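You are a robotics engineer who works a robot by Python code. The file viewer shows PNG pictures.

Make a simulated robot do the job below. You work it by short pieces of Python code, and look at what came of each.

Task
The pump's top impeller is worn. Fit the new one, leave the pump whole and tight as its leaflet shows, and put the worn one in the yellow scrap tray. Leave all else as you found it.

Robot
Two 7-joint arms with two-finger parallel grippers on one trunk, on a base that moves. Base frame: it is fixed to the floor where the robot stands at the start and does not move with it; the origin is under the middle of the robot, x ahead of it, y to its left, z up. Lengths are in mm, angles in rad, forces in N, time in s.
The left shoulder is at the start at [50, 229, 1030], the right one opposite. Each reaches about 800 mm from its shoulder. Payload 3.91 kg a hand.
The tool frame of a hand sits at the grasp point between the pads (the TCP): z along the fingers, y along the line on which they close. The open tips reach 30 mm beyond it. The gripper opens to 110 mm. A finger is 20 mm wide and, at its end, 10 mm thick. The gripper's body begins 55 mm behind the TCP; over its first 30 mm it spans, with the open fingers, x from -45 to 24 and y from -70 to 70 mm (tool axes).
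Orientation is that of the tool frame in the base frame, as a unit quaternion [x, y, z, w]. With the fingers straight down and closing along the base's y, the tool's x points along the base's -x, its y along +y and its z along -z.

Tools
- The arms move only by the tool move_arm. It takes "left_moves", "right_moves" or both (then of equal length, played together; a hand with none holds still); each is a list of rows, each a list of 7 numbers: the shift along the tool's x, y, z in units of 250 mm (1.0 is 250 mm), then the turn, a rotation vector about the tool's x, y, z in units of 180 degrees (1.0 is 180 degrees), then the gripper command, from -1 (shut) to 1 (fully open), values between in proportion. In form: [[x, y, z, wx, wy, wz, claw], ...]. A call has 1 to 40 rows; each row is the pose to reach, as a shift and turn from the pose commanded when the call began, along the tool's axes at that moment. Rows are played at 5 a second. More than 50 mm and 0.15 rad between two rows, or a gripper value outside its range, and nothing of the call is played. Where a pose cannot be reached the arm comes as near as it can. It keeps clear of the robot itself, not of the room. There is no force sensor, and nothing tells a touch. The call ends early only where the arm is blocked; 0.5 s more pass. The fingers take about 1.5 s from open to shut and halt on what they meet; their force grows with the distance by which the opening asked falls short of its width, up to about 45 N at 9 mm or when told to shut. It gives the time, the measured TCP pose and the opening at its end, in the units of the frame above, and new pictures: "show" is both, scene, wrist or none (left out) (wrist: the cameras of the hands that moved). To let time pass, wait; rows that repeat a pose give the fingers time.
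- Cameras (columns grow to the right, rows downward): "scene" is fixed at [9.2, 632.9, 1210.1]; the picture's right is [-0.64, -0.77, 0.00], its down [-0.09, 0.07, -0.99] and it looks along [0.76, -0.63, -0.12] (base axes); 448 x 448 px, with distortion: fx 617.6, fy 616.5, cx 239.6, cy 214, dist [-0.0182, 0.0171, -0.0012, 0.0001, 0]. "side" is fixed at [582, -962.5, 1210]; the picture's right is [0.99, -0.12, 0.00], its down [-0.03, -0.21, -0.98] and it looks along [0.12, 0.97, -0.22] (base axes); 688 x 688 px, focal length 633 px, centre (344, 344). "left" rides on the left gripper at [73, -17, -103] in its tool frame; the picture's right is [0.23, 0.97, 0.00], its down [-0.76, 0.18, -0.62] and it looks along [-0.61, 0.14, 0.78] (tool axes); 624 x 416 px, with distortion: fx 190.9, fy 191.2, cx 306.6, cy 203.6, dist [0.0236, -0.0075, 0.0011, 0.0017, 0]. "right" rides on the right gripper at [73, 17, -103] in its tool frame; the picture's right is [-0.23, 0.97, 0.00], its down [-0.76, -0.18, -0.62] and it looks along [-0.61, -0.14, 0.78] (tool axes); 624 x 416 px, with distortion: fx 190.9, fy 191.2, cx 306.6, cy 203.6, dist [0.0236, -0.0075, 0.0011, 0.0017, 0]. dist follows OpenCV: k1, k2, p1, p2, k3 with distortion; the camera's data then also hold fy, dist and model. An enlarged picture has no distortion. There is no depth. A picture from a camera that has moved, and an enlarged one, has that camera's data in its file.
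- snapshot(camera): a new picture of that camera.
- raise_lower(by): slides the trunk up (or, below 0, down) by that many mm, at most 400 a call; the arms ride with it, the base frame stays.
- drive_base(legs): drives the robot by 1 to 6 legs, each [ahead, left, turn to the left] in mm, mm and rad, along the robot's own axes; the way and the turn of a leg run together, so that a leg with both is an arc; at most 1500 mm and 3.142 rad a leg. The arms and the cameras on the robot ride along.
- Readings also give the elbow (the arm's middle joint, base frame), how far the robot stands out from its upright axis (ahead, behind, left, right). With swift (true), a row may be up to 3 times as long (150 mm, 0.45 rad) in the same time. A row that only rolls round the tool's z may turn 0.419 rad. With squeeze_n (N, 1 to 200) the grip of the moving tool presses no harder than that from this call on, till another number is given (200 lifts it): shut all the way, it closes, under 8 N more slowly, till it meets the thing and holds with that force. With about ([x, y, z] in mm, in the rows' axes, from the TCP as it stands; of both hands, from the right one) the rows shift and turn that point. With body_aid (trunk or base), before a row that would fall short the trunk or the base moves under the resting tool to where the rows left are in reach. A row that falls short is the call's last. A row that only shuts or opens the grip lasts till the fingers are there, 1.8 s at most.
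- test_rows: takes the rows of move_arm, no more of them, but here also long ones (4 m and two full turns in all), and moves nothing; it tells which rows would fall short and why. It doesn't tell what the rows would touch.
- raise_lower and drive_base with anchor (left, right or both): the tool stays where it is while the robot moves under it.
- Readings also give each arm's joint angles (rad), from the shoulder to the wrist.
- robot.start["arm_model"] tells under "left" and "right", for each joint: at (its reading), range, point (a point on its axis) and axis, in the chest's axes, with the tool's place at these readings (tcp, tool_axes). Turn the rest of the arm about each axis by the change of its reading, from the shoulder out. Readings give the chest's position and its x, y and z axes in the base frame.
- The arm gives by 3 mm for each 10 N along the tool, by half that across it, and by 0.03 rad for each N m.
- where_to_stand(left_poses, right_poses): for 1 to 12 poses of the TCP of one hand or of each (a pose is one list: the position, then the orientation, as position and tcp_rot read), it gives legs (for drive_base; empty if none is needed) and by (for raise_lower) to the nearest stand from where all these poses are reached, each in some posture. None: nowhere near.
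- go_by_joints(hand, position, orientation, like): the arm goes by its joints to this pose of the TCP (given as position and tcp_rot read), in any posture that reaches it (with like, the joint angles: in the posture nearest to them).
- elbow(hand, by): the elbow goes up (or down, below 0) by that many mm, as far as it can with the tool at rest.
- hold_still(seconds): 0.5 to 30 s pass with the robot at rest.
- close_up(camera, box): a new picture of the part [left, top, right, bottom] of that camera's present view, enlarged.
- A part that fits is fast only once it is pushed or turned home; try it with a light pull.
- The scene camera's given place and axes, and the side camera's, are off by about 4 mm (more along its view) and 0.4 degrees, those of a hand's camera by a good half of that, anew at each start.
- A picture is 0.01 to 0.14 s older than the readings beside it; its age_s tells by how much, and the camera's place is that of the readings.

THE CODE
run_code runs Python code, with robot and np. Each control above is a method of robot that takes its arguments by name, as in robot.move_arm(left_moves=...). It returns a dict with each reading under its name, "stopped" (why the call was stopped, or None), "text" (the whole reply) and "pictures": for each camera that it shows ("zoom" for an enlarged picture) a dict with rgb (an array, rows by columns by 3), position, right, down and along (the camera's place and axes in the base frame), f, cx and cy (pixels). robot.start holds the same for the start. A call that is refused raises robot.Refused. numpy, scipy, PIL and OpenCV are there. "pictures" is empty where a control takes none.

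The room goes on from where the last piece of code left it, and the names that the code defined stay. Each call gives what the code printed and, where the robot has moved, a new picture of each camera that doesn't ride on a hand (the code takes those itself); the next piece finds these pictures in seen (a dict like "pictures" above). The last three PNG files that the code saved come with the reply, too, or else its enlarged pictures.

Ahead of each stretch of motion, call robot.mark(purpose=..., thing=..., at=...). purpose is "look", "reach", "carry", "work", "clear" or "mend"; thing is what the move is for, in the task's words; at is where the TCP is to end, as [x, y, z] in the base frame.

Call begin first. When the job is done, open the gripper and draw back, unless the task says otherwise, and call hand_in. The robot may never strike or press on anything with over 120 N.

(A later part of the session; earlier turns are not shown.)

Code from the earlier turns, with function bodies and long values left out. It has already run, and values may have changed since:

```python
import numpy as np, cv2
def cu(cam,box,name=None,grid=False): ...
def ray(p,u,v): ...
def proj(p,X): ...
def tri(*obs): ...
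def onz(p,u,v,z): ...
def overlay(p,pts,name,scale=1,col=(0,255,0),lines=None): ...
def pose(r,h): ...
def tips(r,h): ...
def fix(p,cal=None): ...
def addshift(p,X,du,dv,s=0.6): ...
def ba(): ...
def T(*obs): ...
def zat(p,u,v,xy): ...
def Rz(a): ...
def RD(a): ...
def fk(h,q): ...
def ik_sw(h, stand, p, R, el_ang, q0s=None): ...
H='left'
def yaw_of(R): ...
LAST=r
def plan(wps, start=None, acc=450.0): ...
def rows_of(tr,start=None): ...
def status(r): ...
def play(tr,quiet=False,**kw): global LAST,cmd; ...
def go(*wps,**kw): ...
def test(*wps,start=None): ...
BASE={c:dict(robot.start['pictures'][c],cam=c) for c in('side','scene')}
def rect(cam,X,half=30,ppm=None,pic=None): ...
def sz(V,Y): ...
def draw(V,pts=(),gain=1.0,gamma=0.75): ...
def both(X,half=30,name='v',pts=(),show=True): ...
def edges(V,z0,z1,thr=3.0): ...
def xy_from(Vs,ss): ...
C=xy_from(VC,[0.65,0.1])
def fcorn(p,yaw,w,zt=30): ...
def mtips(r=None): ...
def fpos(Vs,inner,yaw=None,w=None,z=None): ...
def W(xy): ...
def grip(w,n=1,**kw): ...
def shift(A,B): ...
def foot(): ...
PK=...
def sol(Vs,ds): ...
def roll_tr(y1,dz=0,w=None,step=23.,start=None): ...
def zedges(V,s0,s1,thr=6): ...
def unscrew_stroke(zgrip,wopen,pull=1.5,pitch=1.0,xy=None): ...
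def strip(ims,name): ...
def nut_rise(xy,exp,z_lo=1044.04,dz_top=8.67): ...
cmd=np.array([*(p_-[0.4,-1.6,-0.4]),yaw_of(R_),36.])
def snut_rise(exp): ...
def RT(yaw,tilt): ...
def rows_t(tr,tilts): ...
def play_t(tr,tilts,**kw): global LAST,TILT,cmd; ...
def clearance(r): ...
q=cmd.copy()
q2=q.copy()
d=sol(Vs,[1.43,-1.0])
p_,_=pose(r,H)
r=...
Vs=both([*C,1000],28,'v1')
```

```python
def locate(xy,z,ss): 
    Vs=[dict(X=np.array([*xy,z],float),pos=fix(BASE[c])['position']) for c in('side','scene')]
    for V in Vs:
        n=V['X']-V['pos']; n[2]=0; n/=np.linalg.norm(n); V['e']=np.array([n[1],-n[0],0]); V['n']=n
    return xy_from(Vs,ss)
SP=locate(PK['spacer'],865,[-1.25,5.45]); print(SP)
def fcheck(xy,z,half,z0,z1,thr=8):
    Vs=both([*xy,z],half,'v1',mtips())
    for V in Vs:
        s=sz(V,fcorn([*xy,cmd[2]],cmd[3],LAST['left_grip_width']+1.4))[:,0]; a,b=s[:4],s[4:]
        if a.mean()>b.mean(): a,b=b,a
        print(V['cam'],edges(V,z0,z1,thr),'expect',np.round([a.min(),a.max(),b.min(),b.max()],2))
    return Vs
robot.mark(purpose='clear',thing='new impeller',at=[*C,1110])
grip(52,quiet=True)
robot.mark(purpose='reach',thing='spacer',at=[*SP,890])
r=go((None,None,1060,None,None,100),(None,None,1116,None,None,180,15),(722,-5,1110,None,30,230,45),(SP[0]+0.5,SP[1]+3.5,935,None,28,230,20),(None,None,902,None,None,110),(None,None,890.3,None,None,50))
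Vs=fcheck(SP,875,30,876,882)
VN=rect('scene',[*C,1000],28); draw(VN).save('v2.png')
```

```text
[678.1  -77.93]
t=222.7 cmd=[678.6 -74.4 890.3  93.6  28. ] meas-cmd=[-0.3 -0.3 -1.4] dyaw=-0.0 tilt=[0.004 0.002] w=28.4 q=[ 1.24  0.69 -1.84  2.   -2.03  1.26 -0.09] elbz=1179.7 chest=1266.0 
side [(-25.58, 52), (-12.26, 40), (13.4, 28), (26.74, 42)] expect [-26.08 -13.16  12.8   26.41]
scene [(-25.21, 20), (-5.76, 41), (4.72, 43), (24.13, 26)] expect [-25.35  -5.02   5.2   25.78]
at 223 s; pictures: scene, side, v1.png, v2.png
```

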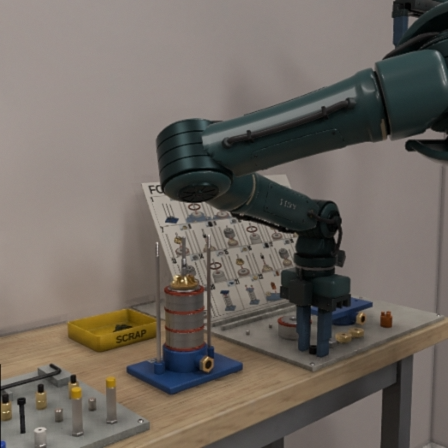

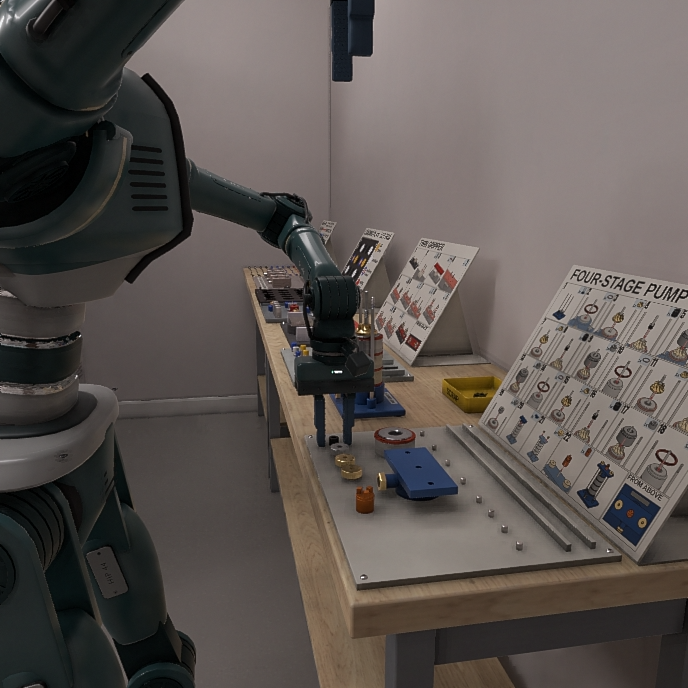

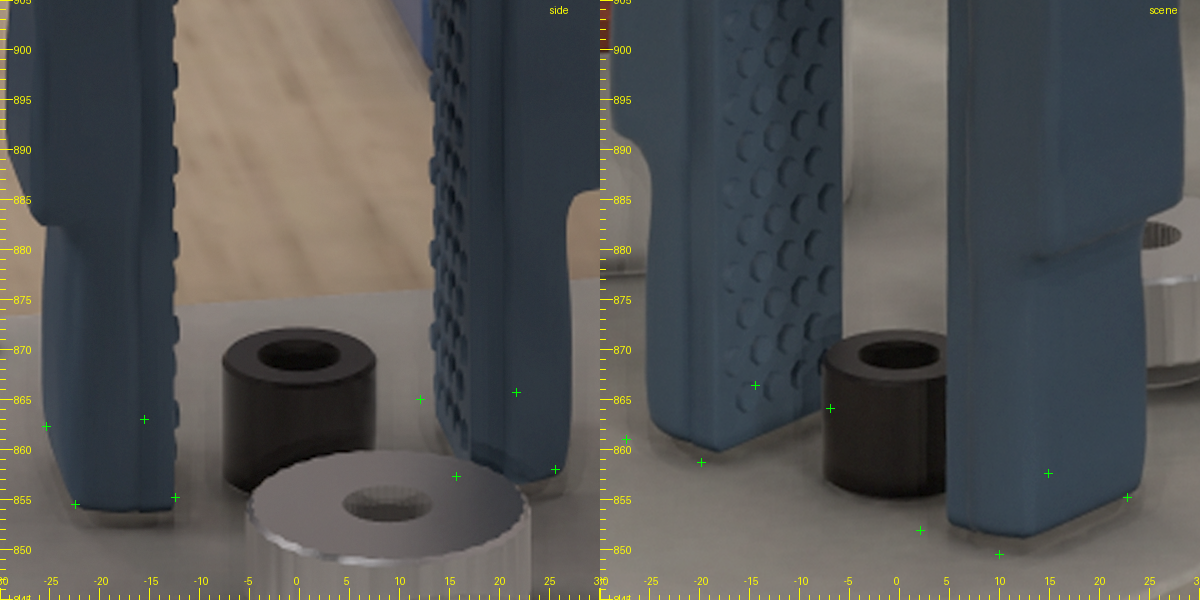

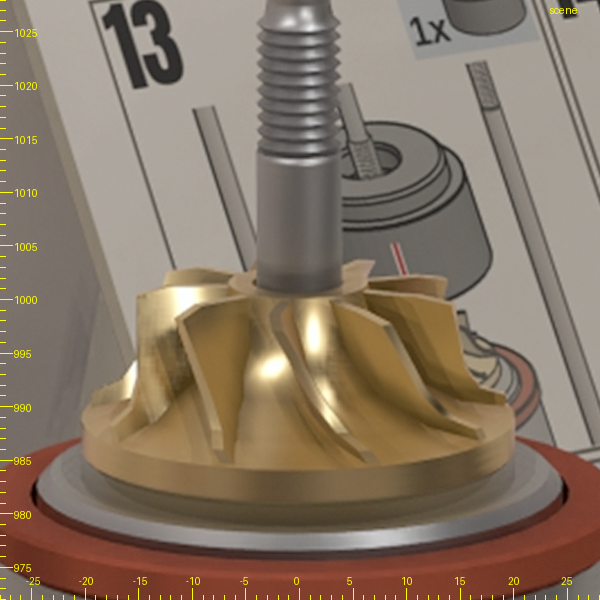

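```python
robot.mark(purpose='carry',thing='spacer',at=[*C,1033])
q=cmd.copy(); q[0]-=0.4; q[4]=0; play(q,squeeze_n=22)
OFF=np.array([-0.8,2.4,0])
r=go((None,None,900,None,None,50),(None,None,950,None,None,150,20),(722,-5,1124,None,None,230,45),(*W(C),1122,None,None,200,15),(None,None,1096,None,None,70))
Vs=both([*C,1065],20,'v1')
for V in Vs: print(V['cam'],edges(V,1063.5,1065,8),edges(V,1068,1072,5))
```

```text
t=223.6 cmd=[678.2 -74.4 890.3  93.6   0. ] meas-cmd=[ 0.6 -0.7 -1.7] dyaw=-0.0 tilt=[0.004 0.002] w=14.4 q=[ 1.24  0.68 -1.84  2.   -2.03  1.26 -0.09] elbz=1177.7 chest=1266.0 
t=226.5 cmd=[ 757.   122.8 1096.    93.6    0. ] meas-cmd=[-1.1  0.  -0.2] dyaw=-0.0 tilt=[0.007 0.002] w=14.3 q=[ 1.65  1.19 -1.6   1.89 -1.53  1.6  -0.81] elbz=1274.0 chest=1264.6 
side [(-15.02, 15), (-14.53, 14), (-14.09, 35), (-13.66, 16), (-13.32, 53), (-12.95, 36), (-11.72, 29), (-9.97, 8), (-6.61, 18), (-5.06, 17)] [(-19.8, 13), (-6.36, 28), (6.9, 9), (7.86, 13), (12.7, 5), (19.04, 28)]
scene [(-12.12, 58), (-11.59, 27), (-9.57, 18), (-9.06, 41), (-1.65, 11), (0.14, 8), (3.09, 27), (3.46, 13), (5.06, 8), (5.47, 17), (9.53, 32), (9.95, 39), (10.37, 36), (10.79, 43), (14.53, 53), (15.04, 31), (16.41, 19), (16.92, 36)] [(-17.35, 57), (-14.44, 7), (-14.05, 8), (-11.86, 10), (-9.16, 6), (-8.62, 11), (-7.33, 17), (-3.58, 5), (-2.27, 35), (-0.82, 9), (19.22, 90)]
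at 226 s; pictures: scene, side, v1.png
```

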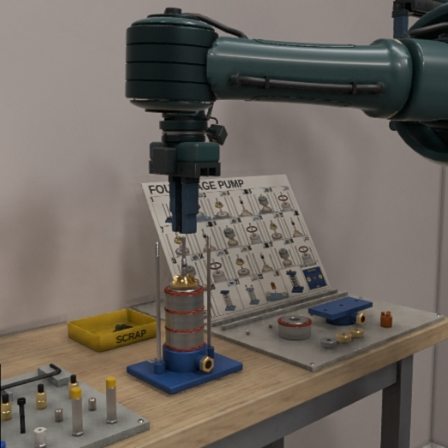

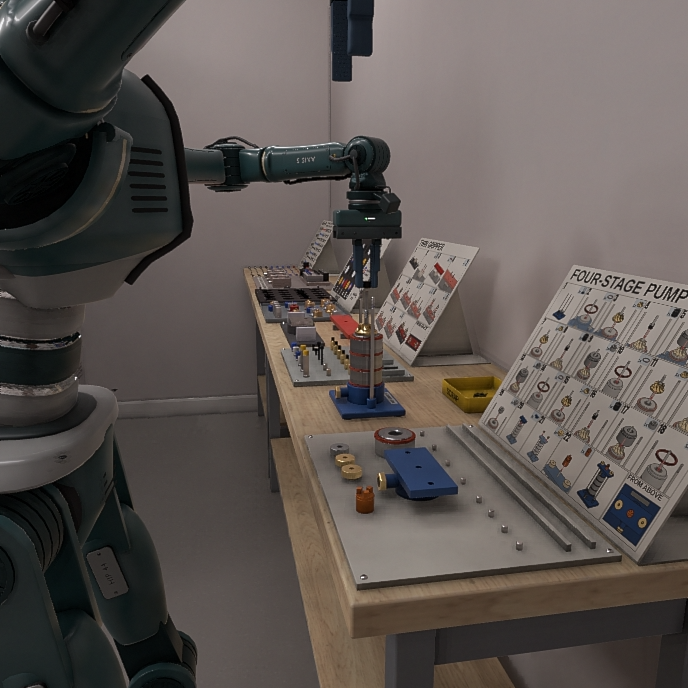

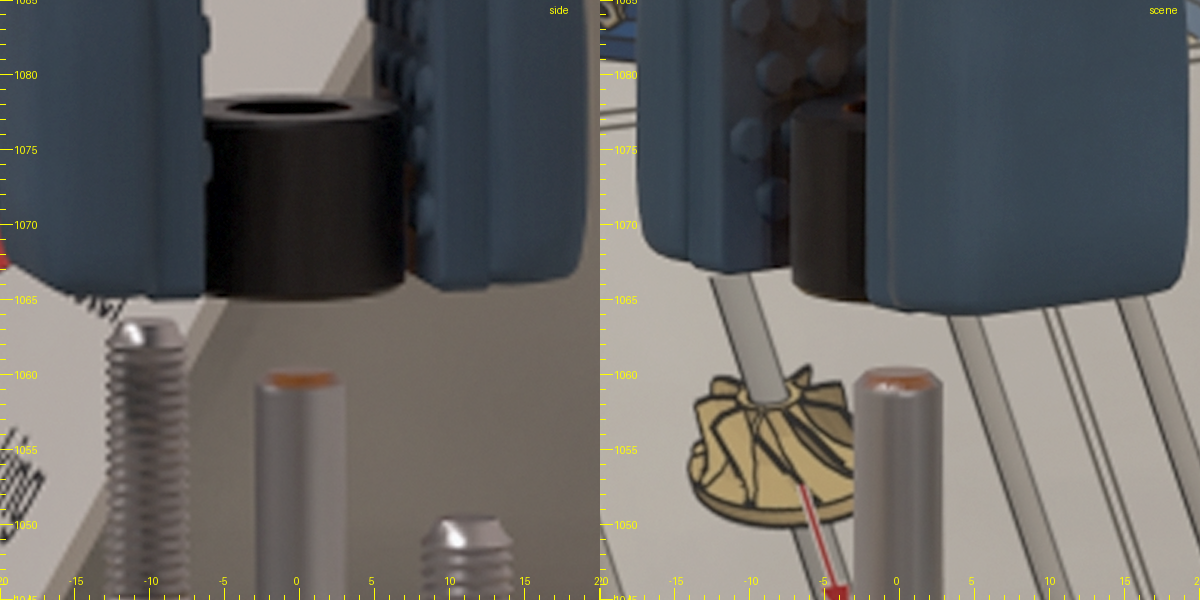

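```python
r=go((cmd[0]+0.45,cmd[1],1093,None,None,15),(None,None,1085,None,None,15),(None,None,1064,None,None,35))
p_,_=pose(r,H); assert p_[2]-cmd[2]<2.5
r=go((None,None,1050,None,None,18),(None,None,1038,None,None,30),(None,None,1031.6,None,None,12))
Vs=both([*C,1008],22,'v1'); foot()
for V in Vs: print(V['cam'],zedges(V,-3,3,8))
```

```text
t=228.2 cmd=[ 757.4  122.8 1064.    93.6    0. ] meas-cmd=[-0.2 -0.6 -0.8] dyaw=-0.0 tilt=[0.004 0.002] w=14.3 q=[ 1.59  1.19 -1.62  1.89 -1.58  1.53 -0.81] elbz=1263.4 chest=1264.6 
t=230.3 cmd=[ 757.4  122.8 1031.6   93.6    0. ] meas-cmd=[ 0.1 -1.4  1.9] dyaw=-0.0 tilt=[0.004 0.002] w=14.3 q=[ 1.52  1.18 -1.65  1.88 -1.63  1.46 -0.81] elbz=1256.4 chest=1264.6 
foot shift (s,z): [(0.01, 0.01, 1.0), (-0.03, -0.01, 0.999)]
side [(1025.27, 14), (1015.81, -8), (1015.22, 12), (1011.63, 8), (1000.34, -26), (997.62, -12), (993.52, -22), (991.39, 19)]
scene [(997.11, -11), (995.35, -21), (992.93, 12), (992.56, 11), (988.6, 8)]
at 230 s; pictures: scene, side, v1.png
```

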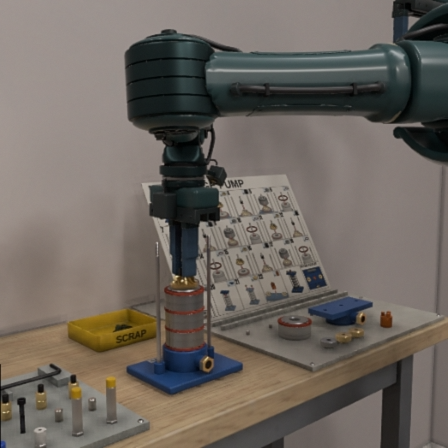

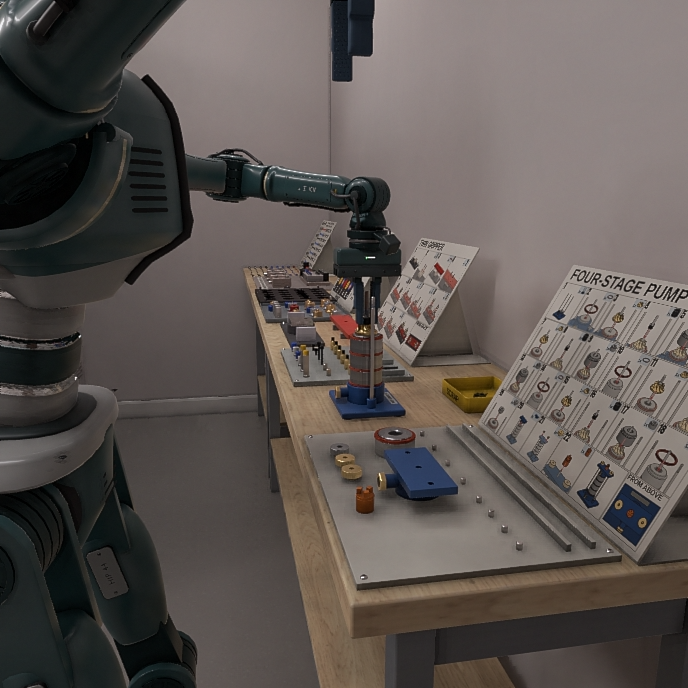

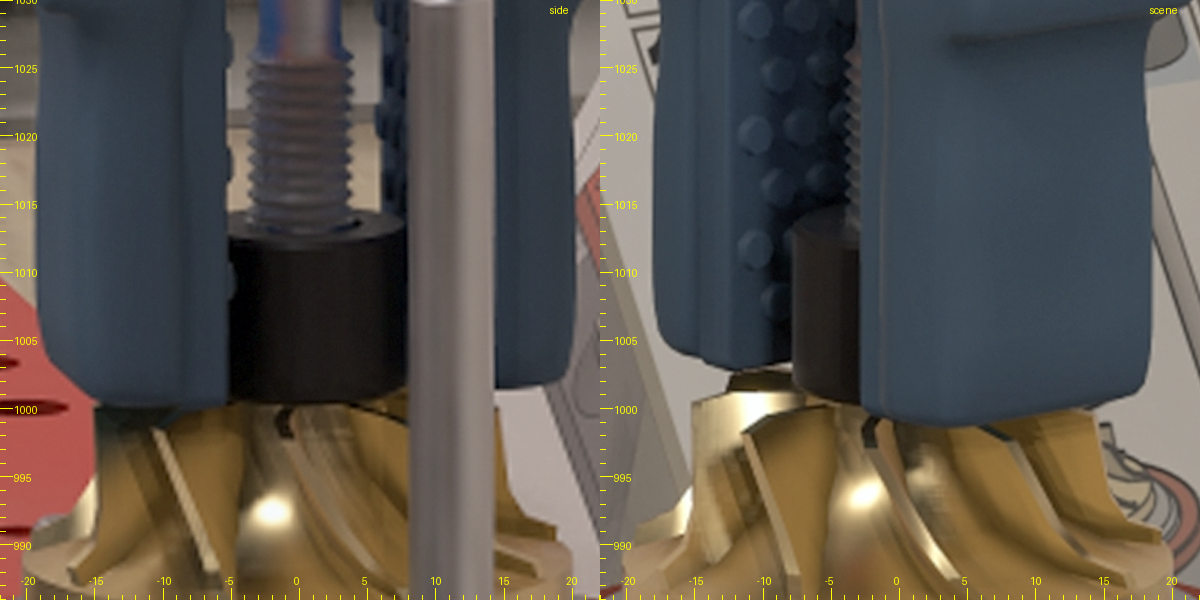

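```python
CS=locate(PK['casing'],875,[0.85,1.6]); print(CS)
robot.mark(purpose='clear',thing='spacer',at=[*C,1110])
q=cmd.copy(); q[4]=28; q[2]+=0.5; play(q,quiet=True)
robot.mark(purpose='reach',thing='top casing with its ring',at=[*CS,893])
r=go((None,None,1070,None,None,100),(None,None,1116,None,None,180,15),(760,-15,1110,None,66,230,45),(CS[0],CS[1]+3.0,945,None,72,230,20),(None,None,915,None,None,110),(None,None,893,None,None,60))
Vs=fcheck(CS,885,50,900,910)
VN=rect('scene',[*C,1005],28); draw(VN).save('v2.png')
```

```text
[ 762.32 -117.58]
t=234.1 cmd=[ 762.3 -114.6  893.    93.6   72. ] meas-cmd=[ 0.7 -1.1  1.2] dyaw=-0.0 tilt=[ 0.    -0.003] w=71.8 q=[ 1.28  0.48 -1.78  1.65 -1.86  1.25 -0.27] elbz=1181.2 chest=1267.4 
side [(-33.07, 32), (32.17, 49)] expect [-47.73 -33.29  31.82  47.41]
scene [(-43.35, 20), (-33.21, 11), (-20.24, 40), (21.55, 49), (45.08, 11)] expect [-40.65 -20.21  21.46  42.48]
at 234 s; pictures: scene, side, v1.png, v2.png
```

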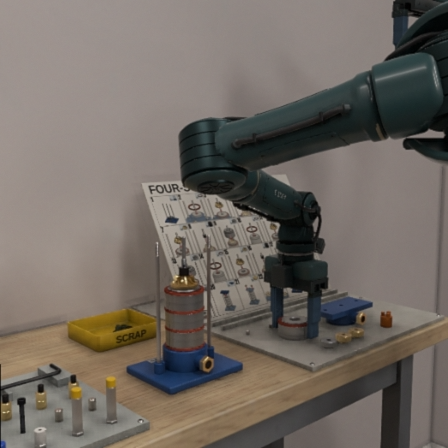

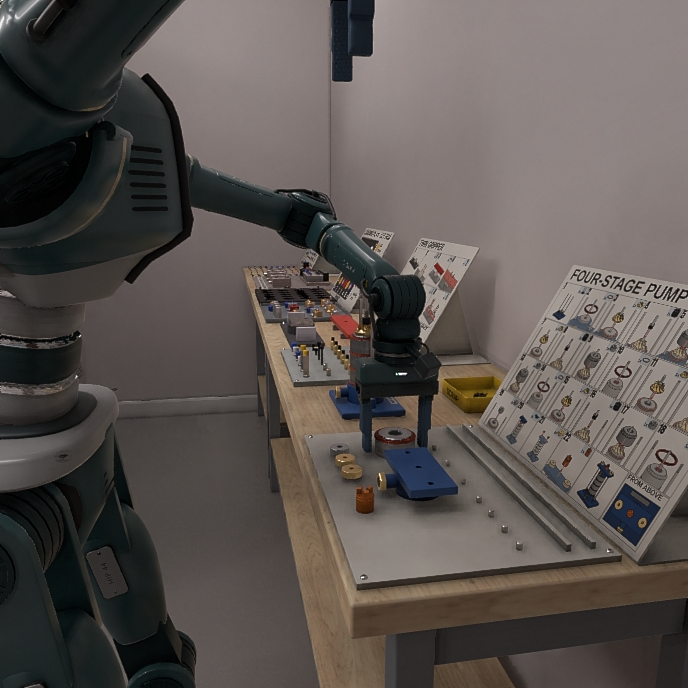

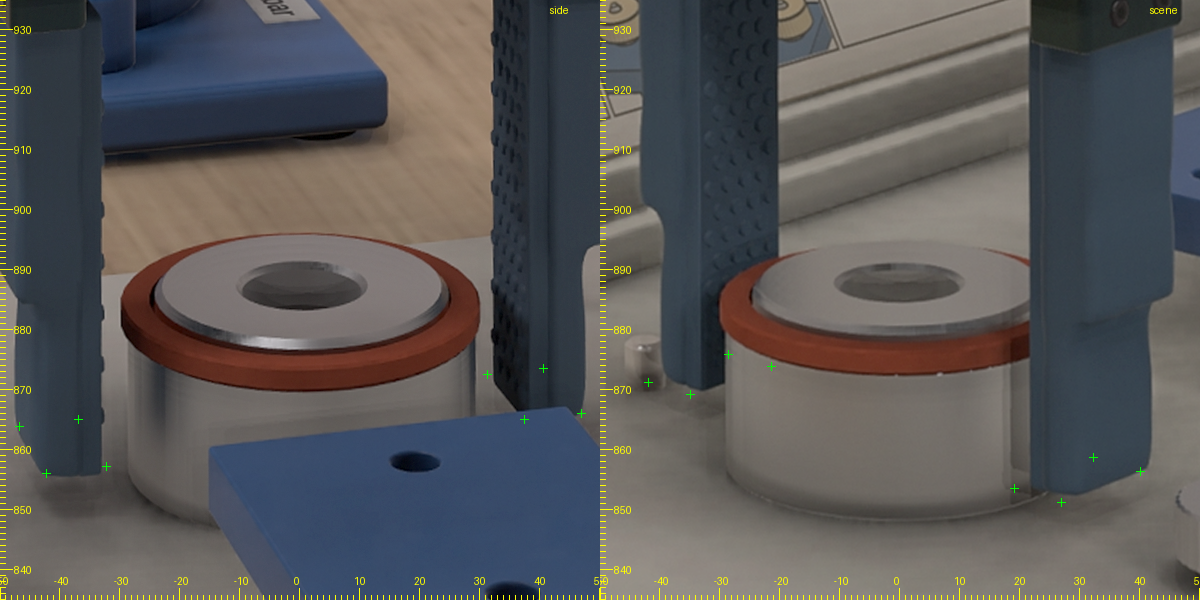

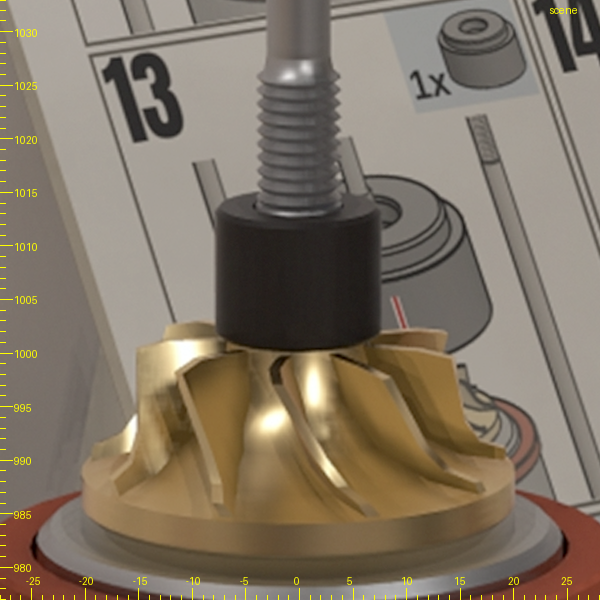

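```python
robot.mark(purpose='carry',thing='top casing with its ring',at=[*C,1016])
grip(0,squeeze_n=200)
go((None,None,903,None,None,35))
Vs=both([*CS,885],40,'v1')
```

```text
t=235.2 cmd=[ 762.3 -114.6  893.    93.6    0. ] meas-cmd=[ 0.5 -1.2  1.7] dyaw=-0.1 tilt=[ 0.    -0.003] w=58.6 q=[ 1.29  0.48 -1.78  1.66 -1.86  1.25 -0.27] elbz=1181.2 chest=1267.4 
t=236.1 cmd=[ 762.3 -114.6  903.    93.6    0. ] meas-cmd=[-0.5  0.2  0.9] dyaw=-0.1 tilt=[ 0.    -0.003] w=58.6 q=[ 1.3   0.49 -1.78  1.68 -1.85  1.27 -0.26] elbz=1186.8 chest=1267.4
at 236 s; pictures: scene, side, v1.png
```

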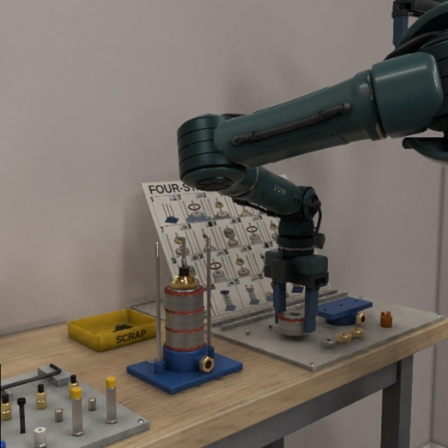

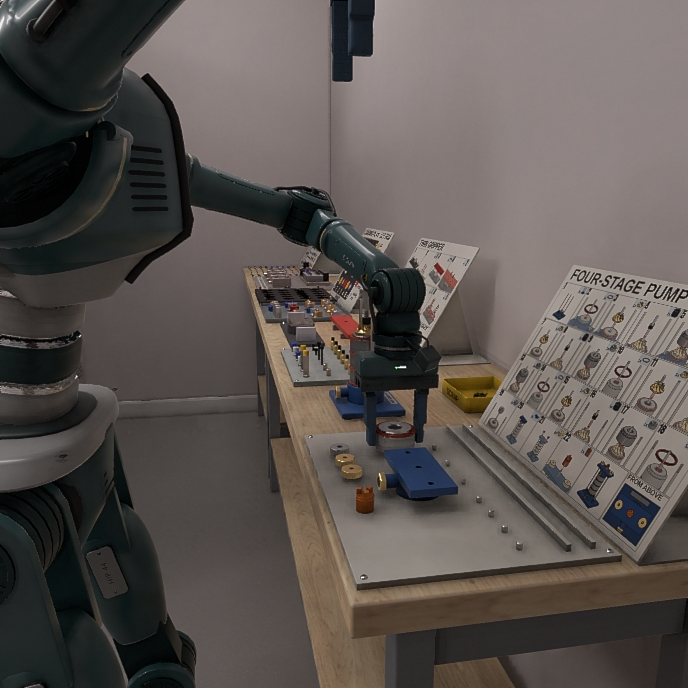

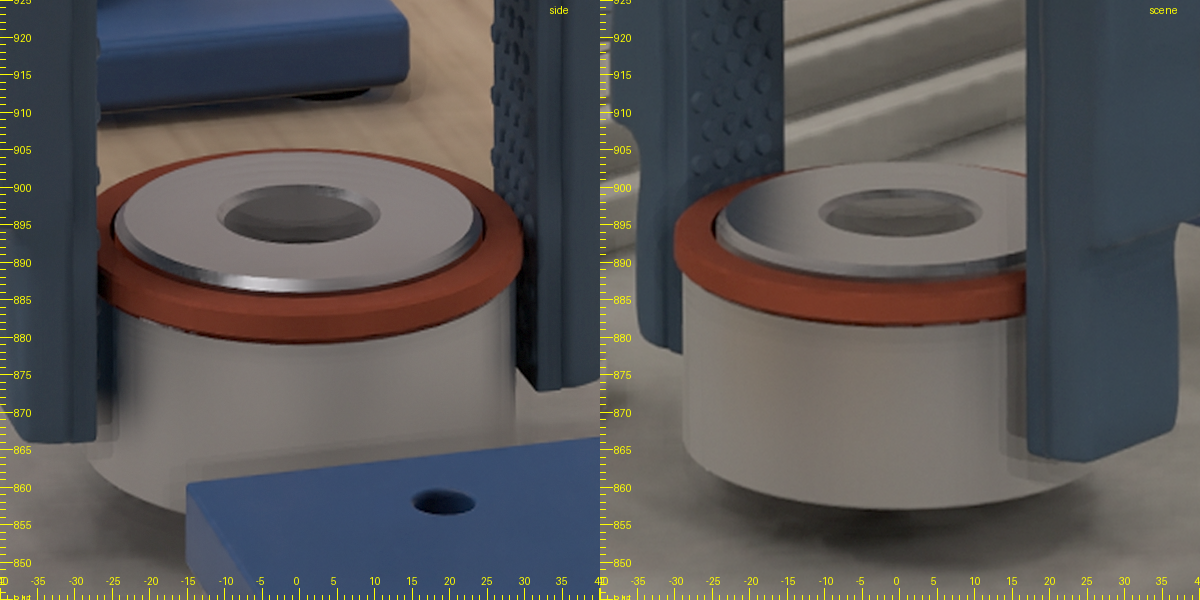

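```python
OFF=np.array([-0.5,2.6,0])
r=play(plan([(None,None,955,None,None,130,20),(760,-25,1126,None,None,190,45),(*W(C),1124,None,None,170,12),(None,None,1060,None,None,90),(None,None,1029,None,None,40)],acc=300))
Vs=both([*C,1000],36,'v1')
for V in Vs: print(V['cam'],edges(V,991,994,6),edges(V,968,972,6),zedges(V,-3,3,10))
```

```text
t=240.4 cmd=[ 757.3  123.  1029.    93.6    0. ] meas-cmd=[-1.6  0.  -0.5] dyaw=-0.1 tilt=[ 0.    -0.003] w=58.6 q=[ 1.46  1.18 -1.61  1.88 -1.65  1.45 -0.81] elbz=1252.8 chest=1270.0 
side [(-30.6, 35), (-29.73, 8), (5.95, 17), (8.55, 6), (9.51, 7), (11.63, 14), (14.16, 28), (16.16, 9), (27.27, 36), (28.73, 8), (31.37, 23)] [(-28.98, 22), (-28.11, 9), (5.96, 13), (7.96, 13), (8.64, 7), (9.52, 9), (10.44, 6), (11.67, 11), (14.18, 29), (16.16, 11), (28.06, 6), (28.95, 18)] [(1025.26, 20), (1019.62, -46), (1017.58, -31), (1016.02, 71), (1015.3, -30), (1013.98, 14), (1010.74, 17), (1009.9, -41), (986.14, 15), (985.06, 16), (983.74, -24), (982.06, 20), (981.58, -11), (979.78, -14), (977.74, 24), (976.78, -15), (975.94, -13), (975.22, 12), (971.86, 18), (971.38, -49)]
scene [(-28.64, 10), (9.63, 8), (29.44, 8), (32.99, 15), (33.88, 15), (34.82, 14)] [(-29.04, 16), (28.96, 43), (33.87, 44), (34.83, 11)] [(1026.46, -10), (1025.26, 32), (1024.66, -12), (1023.82, 12), (1023.34, -10), (1022.62, 10), (1021.42, 10), (1019.02, -27), (1014.82, 35), (1013.98, -14), (1009.3, 26), (1008.46, -40), (984.34, 21), (981.7, -16), (981.1, 15), (980.62, -16), (978.22, -13), (976.54, 27), (974.5, -18), (970.66, 30), (970.06, -40)]
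at 240 s; pictures: scene, side, v1.png
```

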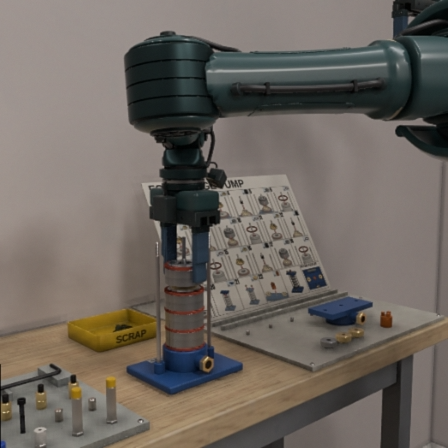

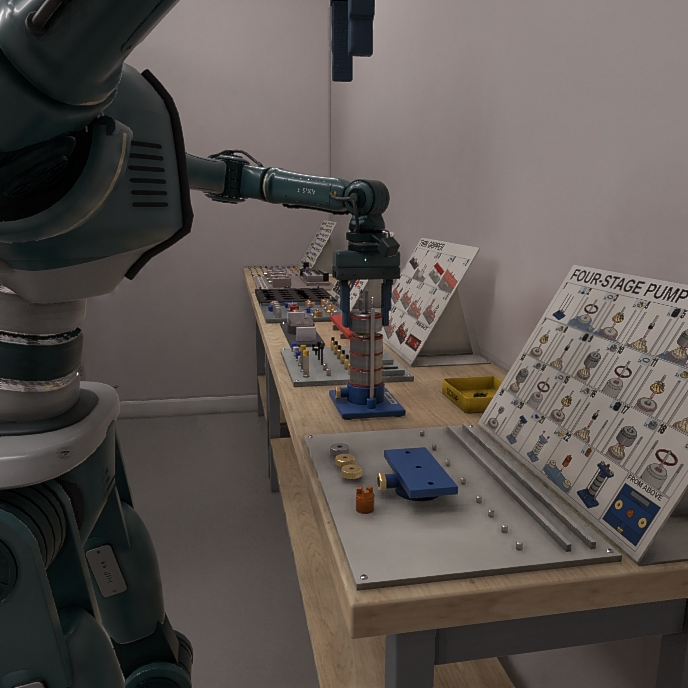

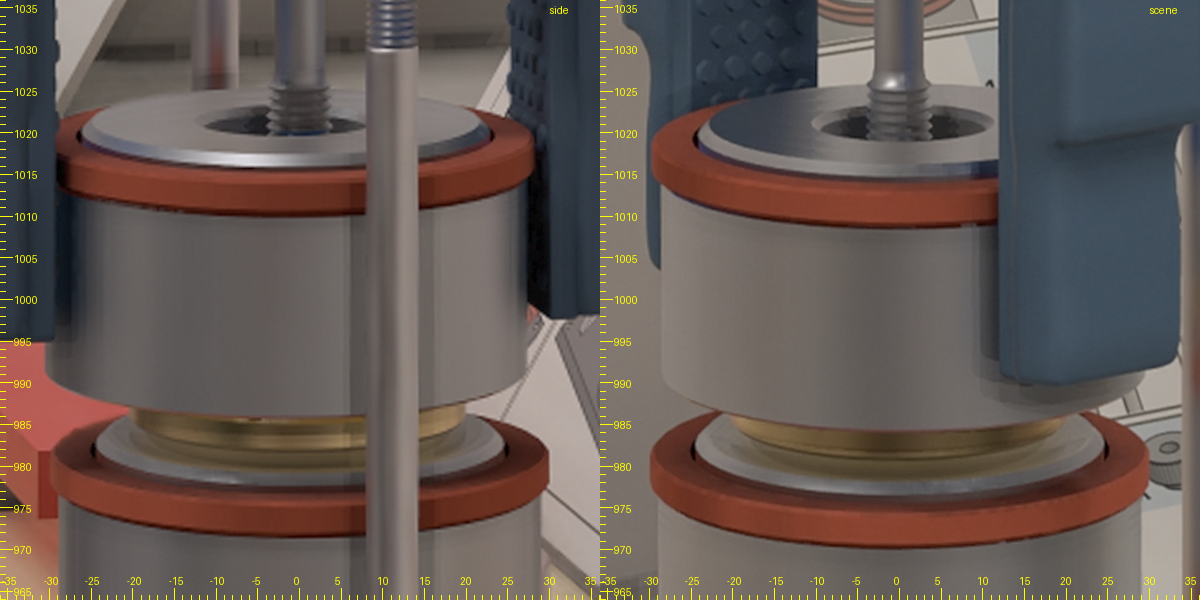

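```python
d=sol(Vs,[-1.65,0.44]); print(d)
r=go((*(cmd[:2]-0.68*d),1024,None,None,15))
Vs=both([*C,1000],36,'v1')
for V in Vs: print(V['cam'],edges(V,987,989.5,6),zedges(V,-3,3,20))
```

```text
[-1.58202287  0.55122901]
t=241.1 cmd=[ 758.3  122.6 1024.    93.6    0. ] meas-cmd=[-0.8  0.1  0.3] dyaw=-0.1 tilt=[ 0.    -0.003] w=58.6 q=[ 1.45  1.18 -1.61  1.87 -1.66  1.44 -0.82] elbz=1255.2 chest=1270.0 
side [(-28.77, 38), (-27.89, 9), (5.98, 19), (9.41, 8), (10.28, 6), (11.65, 13), (14.21, 31), (16.14, 10), (29.05, 43), (33.1, 28), (35.16, 6), (35.66, 18)] [(1015.54, -28), (1013.38, -64), (1011.94, 102), (1011.22, -29), (1005.7, -33), (981.94, 25), (977.74, 23), (971.38, -49)]
scene [(-30.21, 10), (6.98, 6), (7.89, 7), (28.71, 7), (29.14, 19), (31.34, 23), (33.82, 29), (34.9, 13)] [(1025.26, 32), (1015.06, -22), (1010.86, 34), (1005.34, 28), (1004.5, -40), (974.5, -21), (970.66, 31), (970.06, -41)]
at 241 s; pictures: scene, side, v1.png
```

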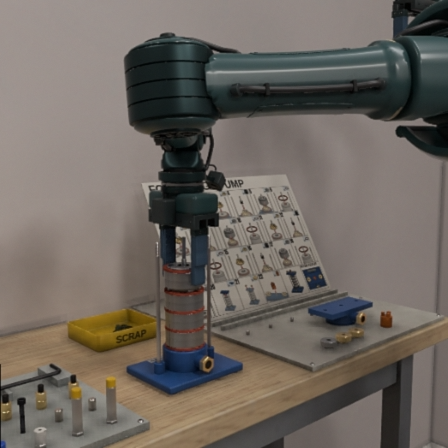

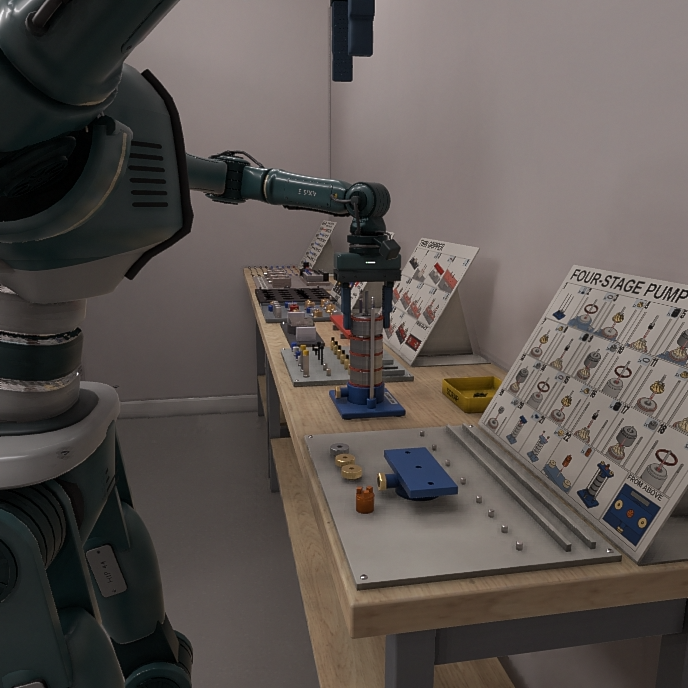

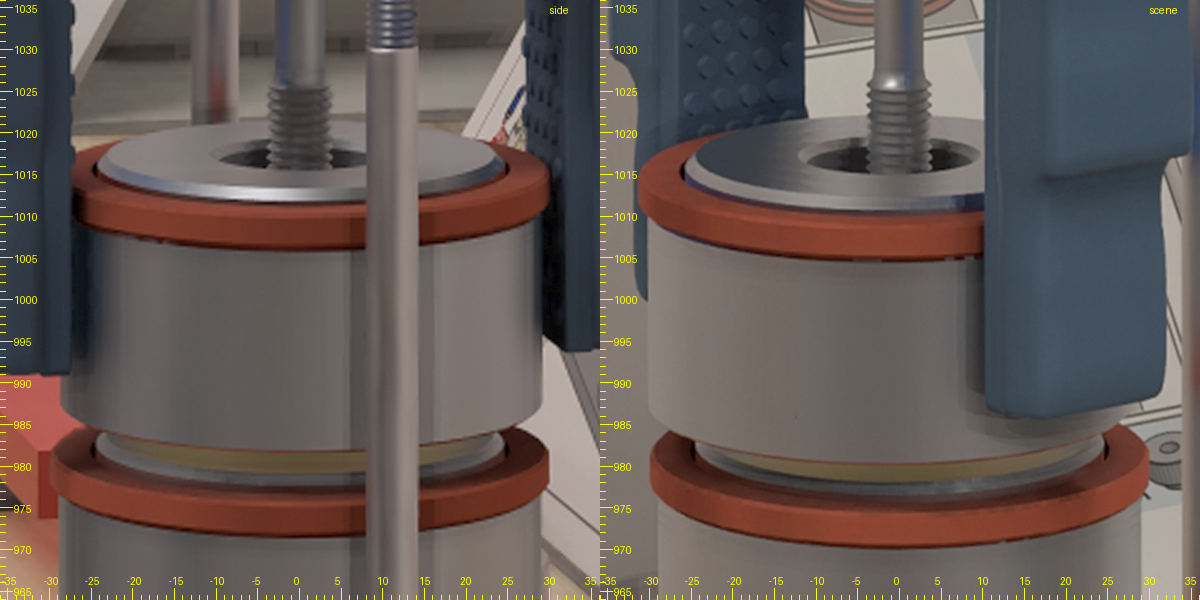

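```python
r=go((cmd[0]-0.1,cmd[1]-0.75,1022.3,None,None,8),(None,None,1016,None,None,10))
Vs=both([*C,1000],36,'v1'); foot()
for V in Vs: print(V['cam'],edges(V,985,988,6),zedges(V,-3,3,15))
```

```text
t=242.3 cmd=[ 758.2  121.9 1016.    93.6    0. ] meas-cmd=[ 0.3 -0.6  2.8] dyaw=-0.0 tilt=[-0.003 -0.   ] w=58.6 q=[ 1.44  1.17 -1.61  1.87 -1.66  1.44 -0.81] elbz=1254.1 chest=1270.1 
foot shift (s,z): [(0.01, 0.0, 1.0), (-0.06, -0.01, 0.997)]
side [(-30.81, 6), (6.0, 17), (8.06, 6), (9.36, 6), (11.7, 12), (14.22, 30), (16.07, 11), (29.53, 66), (32.13, 8), (33.75, 23), (34.12, 21)] [(1025.26, 18), (1015.18, 15), (1009.78, -48), (1007.38, -71), (1005.94, 110), (1005.22, -30), (1000.54, 17), (999.7, -37), (975.94, 37), (975.46, -19), (971.74, 18), (971.14, -36)]
scene [(-28.74, 14), (8.48, 7), (9.41, 14), (11.72, 14), (33.34, 50), (33.93, 18), (34.78, 12)] [(1025.26, 32), (1015.06, 21), (1014.58, -17), (1013.86, 22), (1013.26, -37), (1012.78, 43), (1009.66, -42), (1006.9, -18), (1005.34, 38), (1004.62, -16), (999.82, 26), (998.98, -37), (974.98, 32), (974.38, -29), (970.54, 35), (970.06, -37)]
at 242 s; pictures: scene, side, v1.png
```

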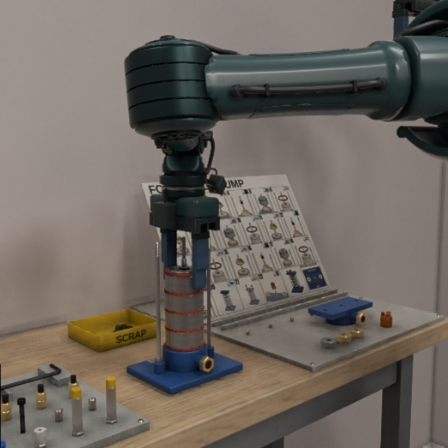

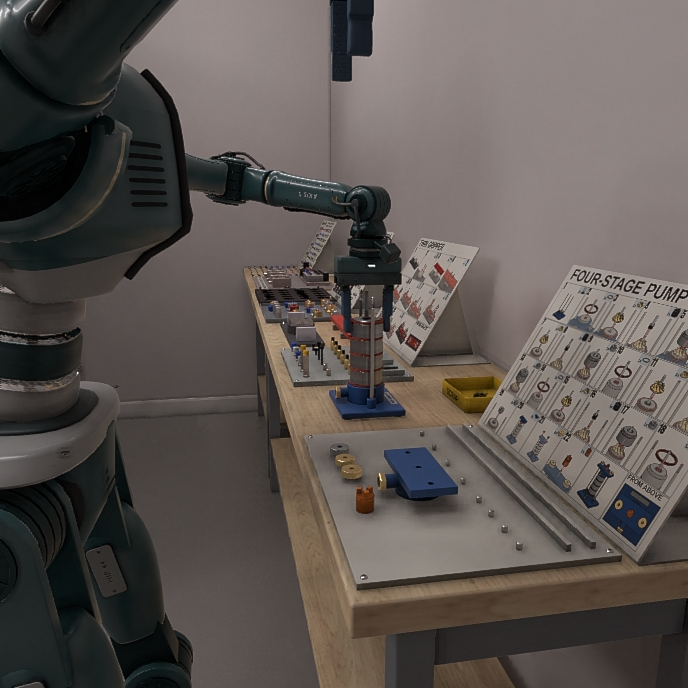

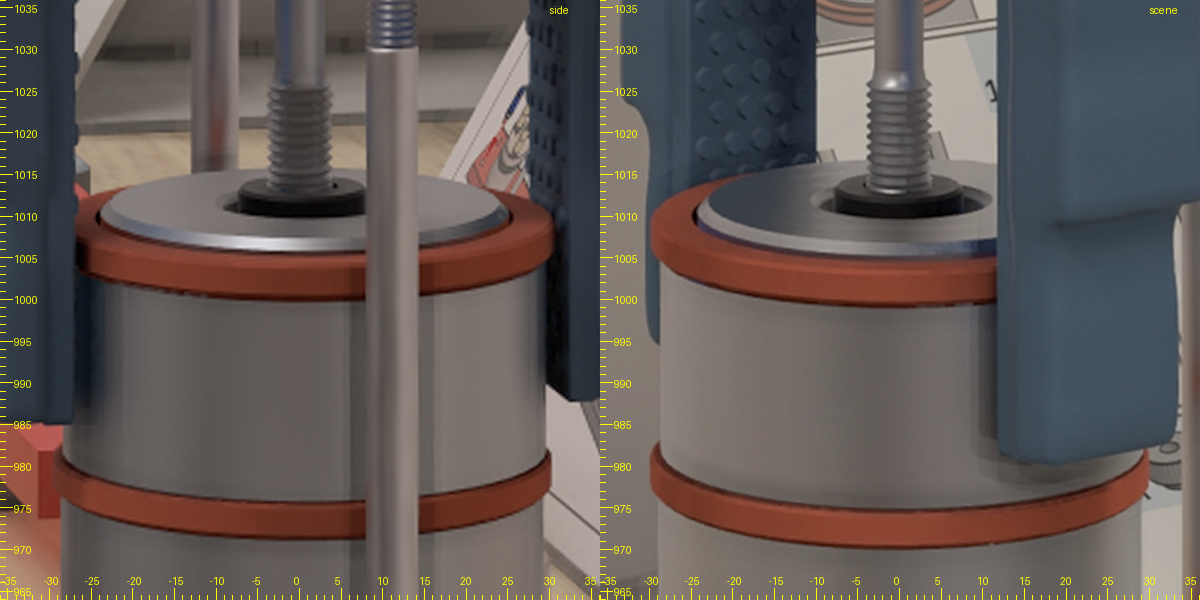

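```python
go((cmd[0]-0.3,cmd[1]+0.45,1017.8,None,None,10))
Vs=both([*C,1000],36,'v3')
for V in Vs: print(V['cam'],edges(V,985,988,10),edges(V,966,969,10))
VP=both([*PK['snut'],865],25,'v2')
for V in VP: print(V['cam'],edges(V,863,866,5))
```

```text
t=242.7 cmd=[ 757.9  122.3 1017.8   93.6    0. ] meas-cmd=[ 0.5 -0.9  1.2] dyaw=-0.0 tilt=[-0.003 -0.   ] w=58.6 q=[ 1.44  1.17 -1.61  1.87 -1.66  1.44 -0.81] elbz=1252.8 chest=1270.0 
side [(5.99, 17), (11.69, 12), (14.22, 29), (16.07, 11), (29.52, 62), (33.75, 23), (34.13, 21)] [(-28.71, 25), (5.96, 17), (11.77, 11), (14.2, 26), (29.18, 11)]
scene [(-28.74, 15), (9.4, 13), (11.71, 14), (33.34, 56), (33.91, 23), (34.78, 12)] [(-29.01, 21), (28.96, 43), (33.87, 49), (34.83, 11)]
side [(-13.11, 5), (-10.02, 7), (-4.15, 7), (14.34, 10)]
scene [(-11.61, 5), (-3.98, 5), (-1.86, 5), (9.83, 6), (10.53, 6), (11.68, 9), (12.29, 5), (15.66, 19)]
at 243 s; pictures: scene, side, v3.png, v2.png
```

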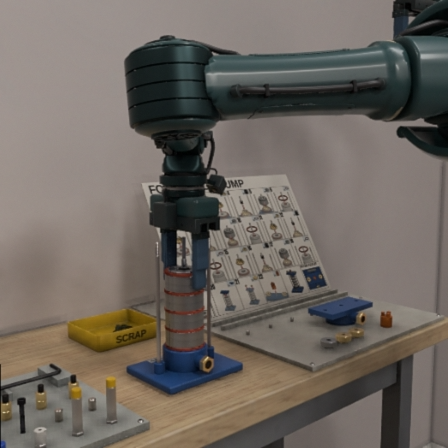

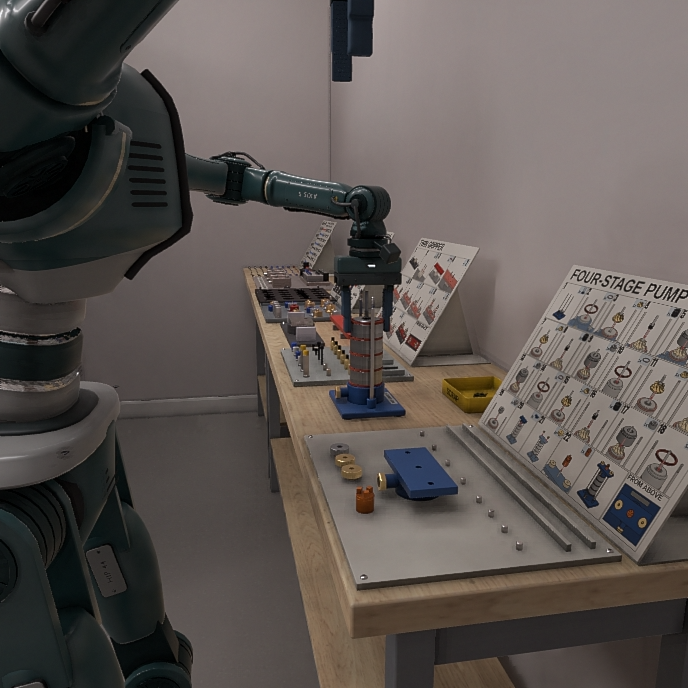

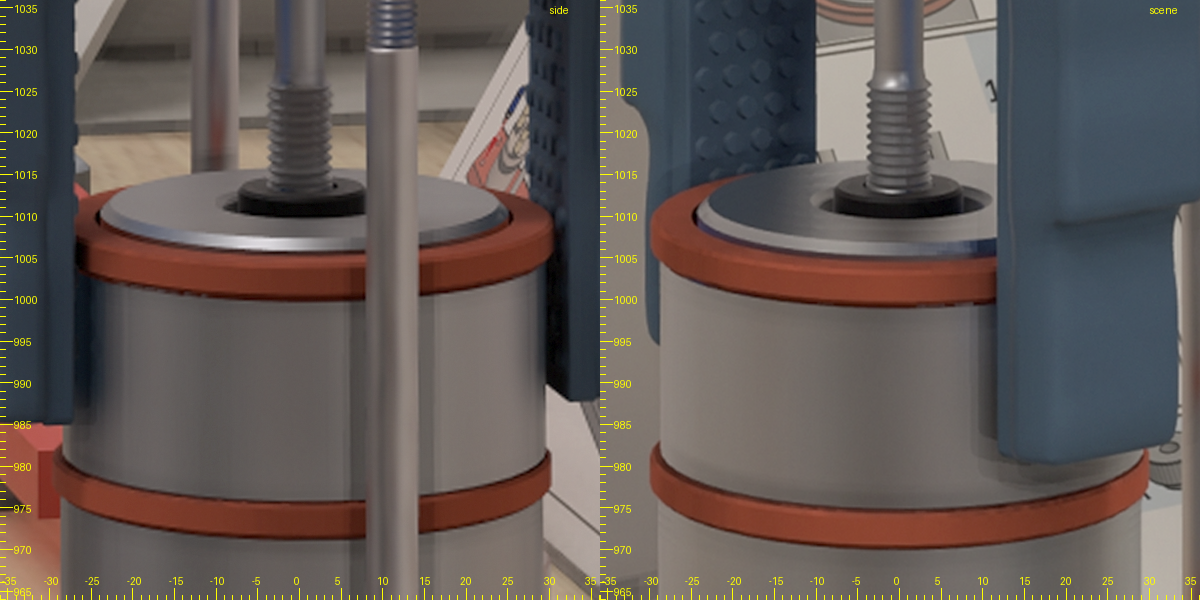

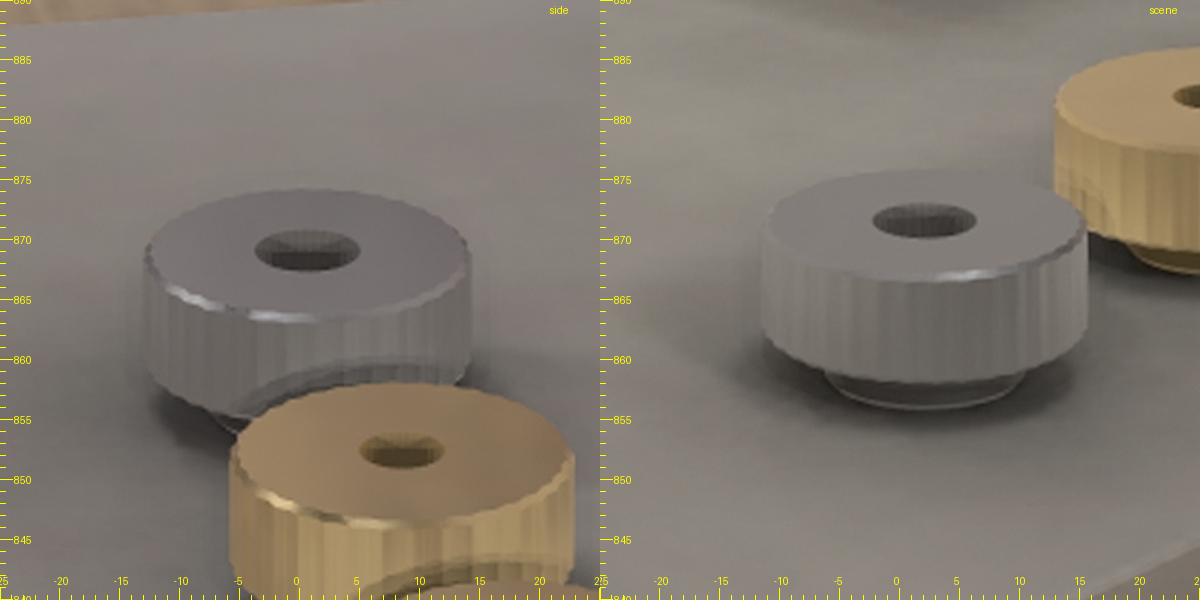

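```python
SN=locate(PK['snut'],865,[0.62,2.03]); print(SN)
robot.mark(purpose='clear',thing='top casing with its ring',at=[*C,1110])
grip(70,quiet=True)
robot.mark(purpose='reach',thing='shaft nut',at=[*SN,890])
r=go((None,None,1060,None,None,100),(None,None,1116,None,None,180,15),(725,-10,1110,None,45,230,45),(SN[0],SN[1]+3.2,935,None,38,230,20),(None,None,902,None,None,110),(None,None,890.3,None,None,50))
Vs=fcheck(SN,875,35,876,882)
VN=rect('scene',[*C,1000],36); draw(VN).save('v2.png'); print(zedges(VN,-3,3,15))
```

```text
[ 682.23 -118.3 ]
t=246.7 cmd=[ 682.2 -115.1  890.3   93.6   38. ] meas-cmd=[ 1.1 -2.5 -0.8] dyaw=0.0 tilt=[ 0.003 -0.003] w=38.1 q=[ 1.24  0.55 -1.84  1.94 -2.01  1.28 -0.02] elbz=1174.9 chest=1267.6 
side [(-30.66, 46), (-17.28, 36), (17.88, 27), (25.22, 8), (31.66, 43)] expect [-30.9  -17.9   17.35  31.23]
scene [(-28.37, 48), (-9.06, 67), (10.04, 46), (29.18, 51)] expect [-29.26  -9.16   9.53  29.88]
[(1027.42, -19), (1025.14, 60), (1024.66, -32), (1023.82, 33), (1023.34, -29), (1022.62, 32), (1022.14, -28), (1021.42, 32), (1020.82, -29), (1020.1, 36), (1019.62, -29), (1018.78, 36), (1018.42, -31), (1017.58, 34), (1017.1, -29), (1016.38, 32), (1015.78, -29), (1015.06, 40), (1014.58, -33), (1013.86, 43), (1013.26, -68), (1012.78, 70), (1011.58, 18), (1009.78, -42), (1006.9, -32), (1005.34, 47), (1004.38, -21), (999.58, 27), (998.98, -35), (974.98, 27), (974.5, -21), (970.54, 30), (969.94, -34)]
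at 247 s; pictures: scene, side, v1.png, v2.png
```

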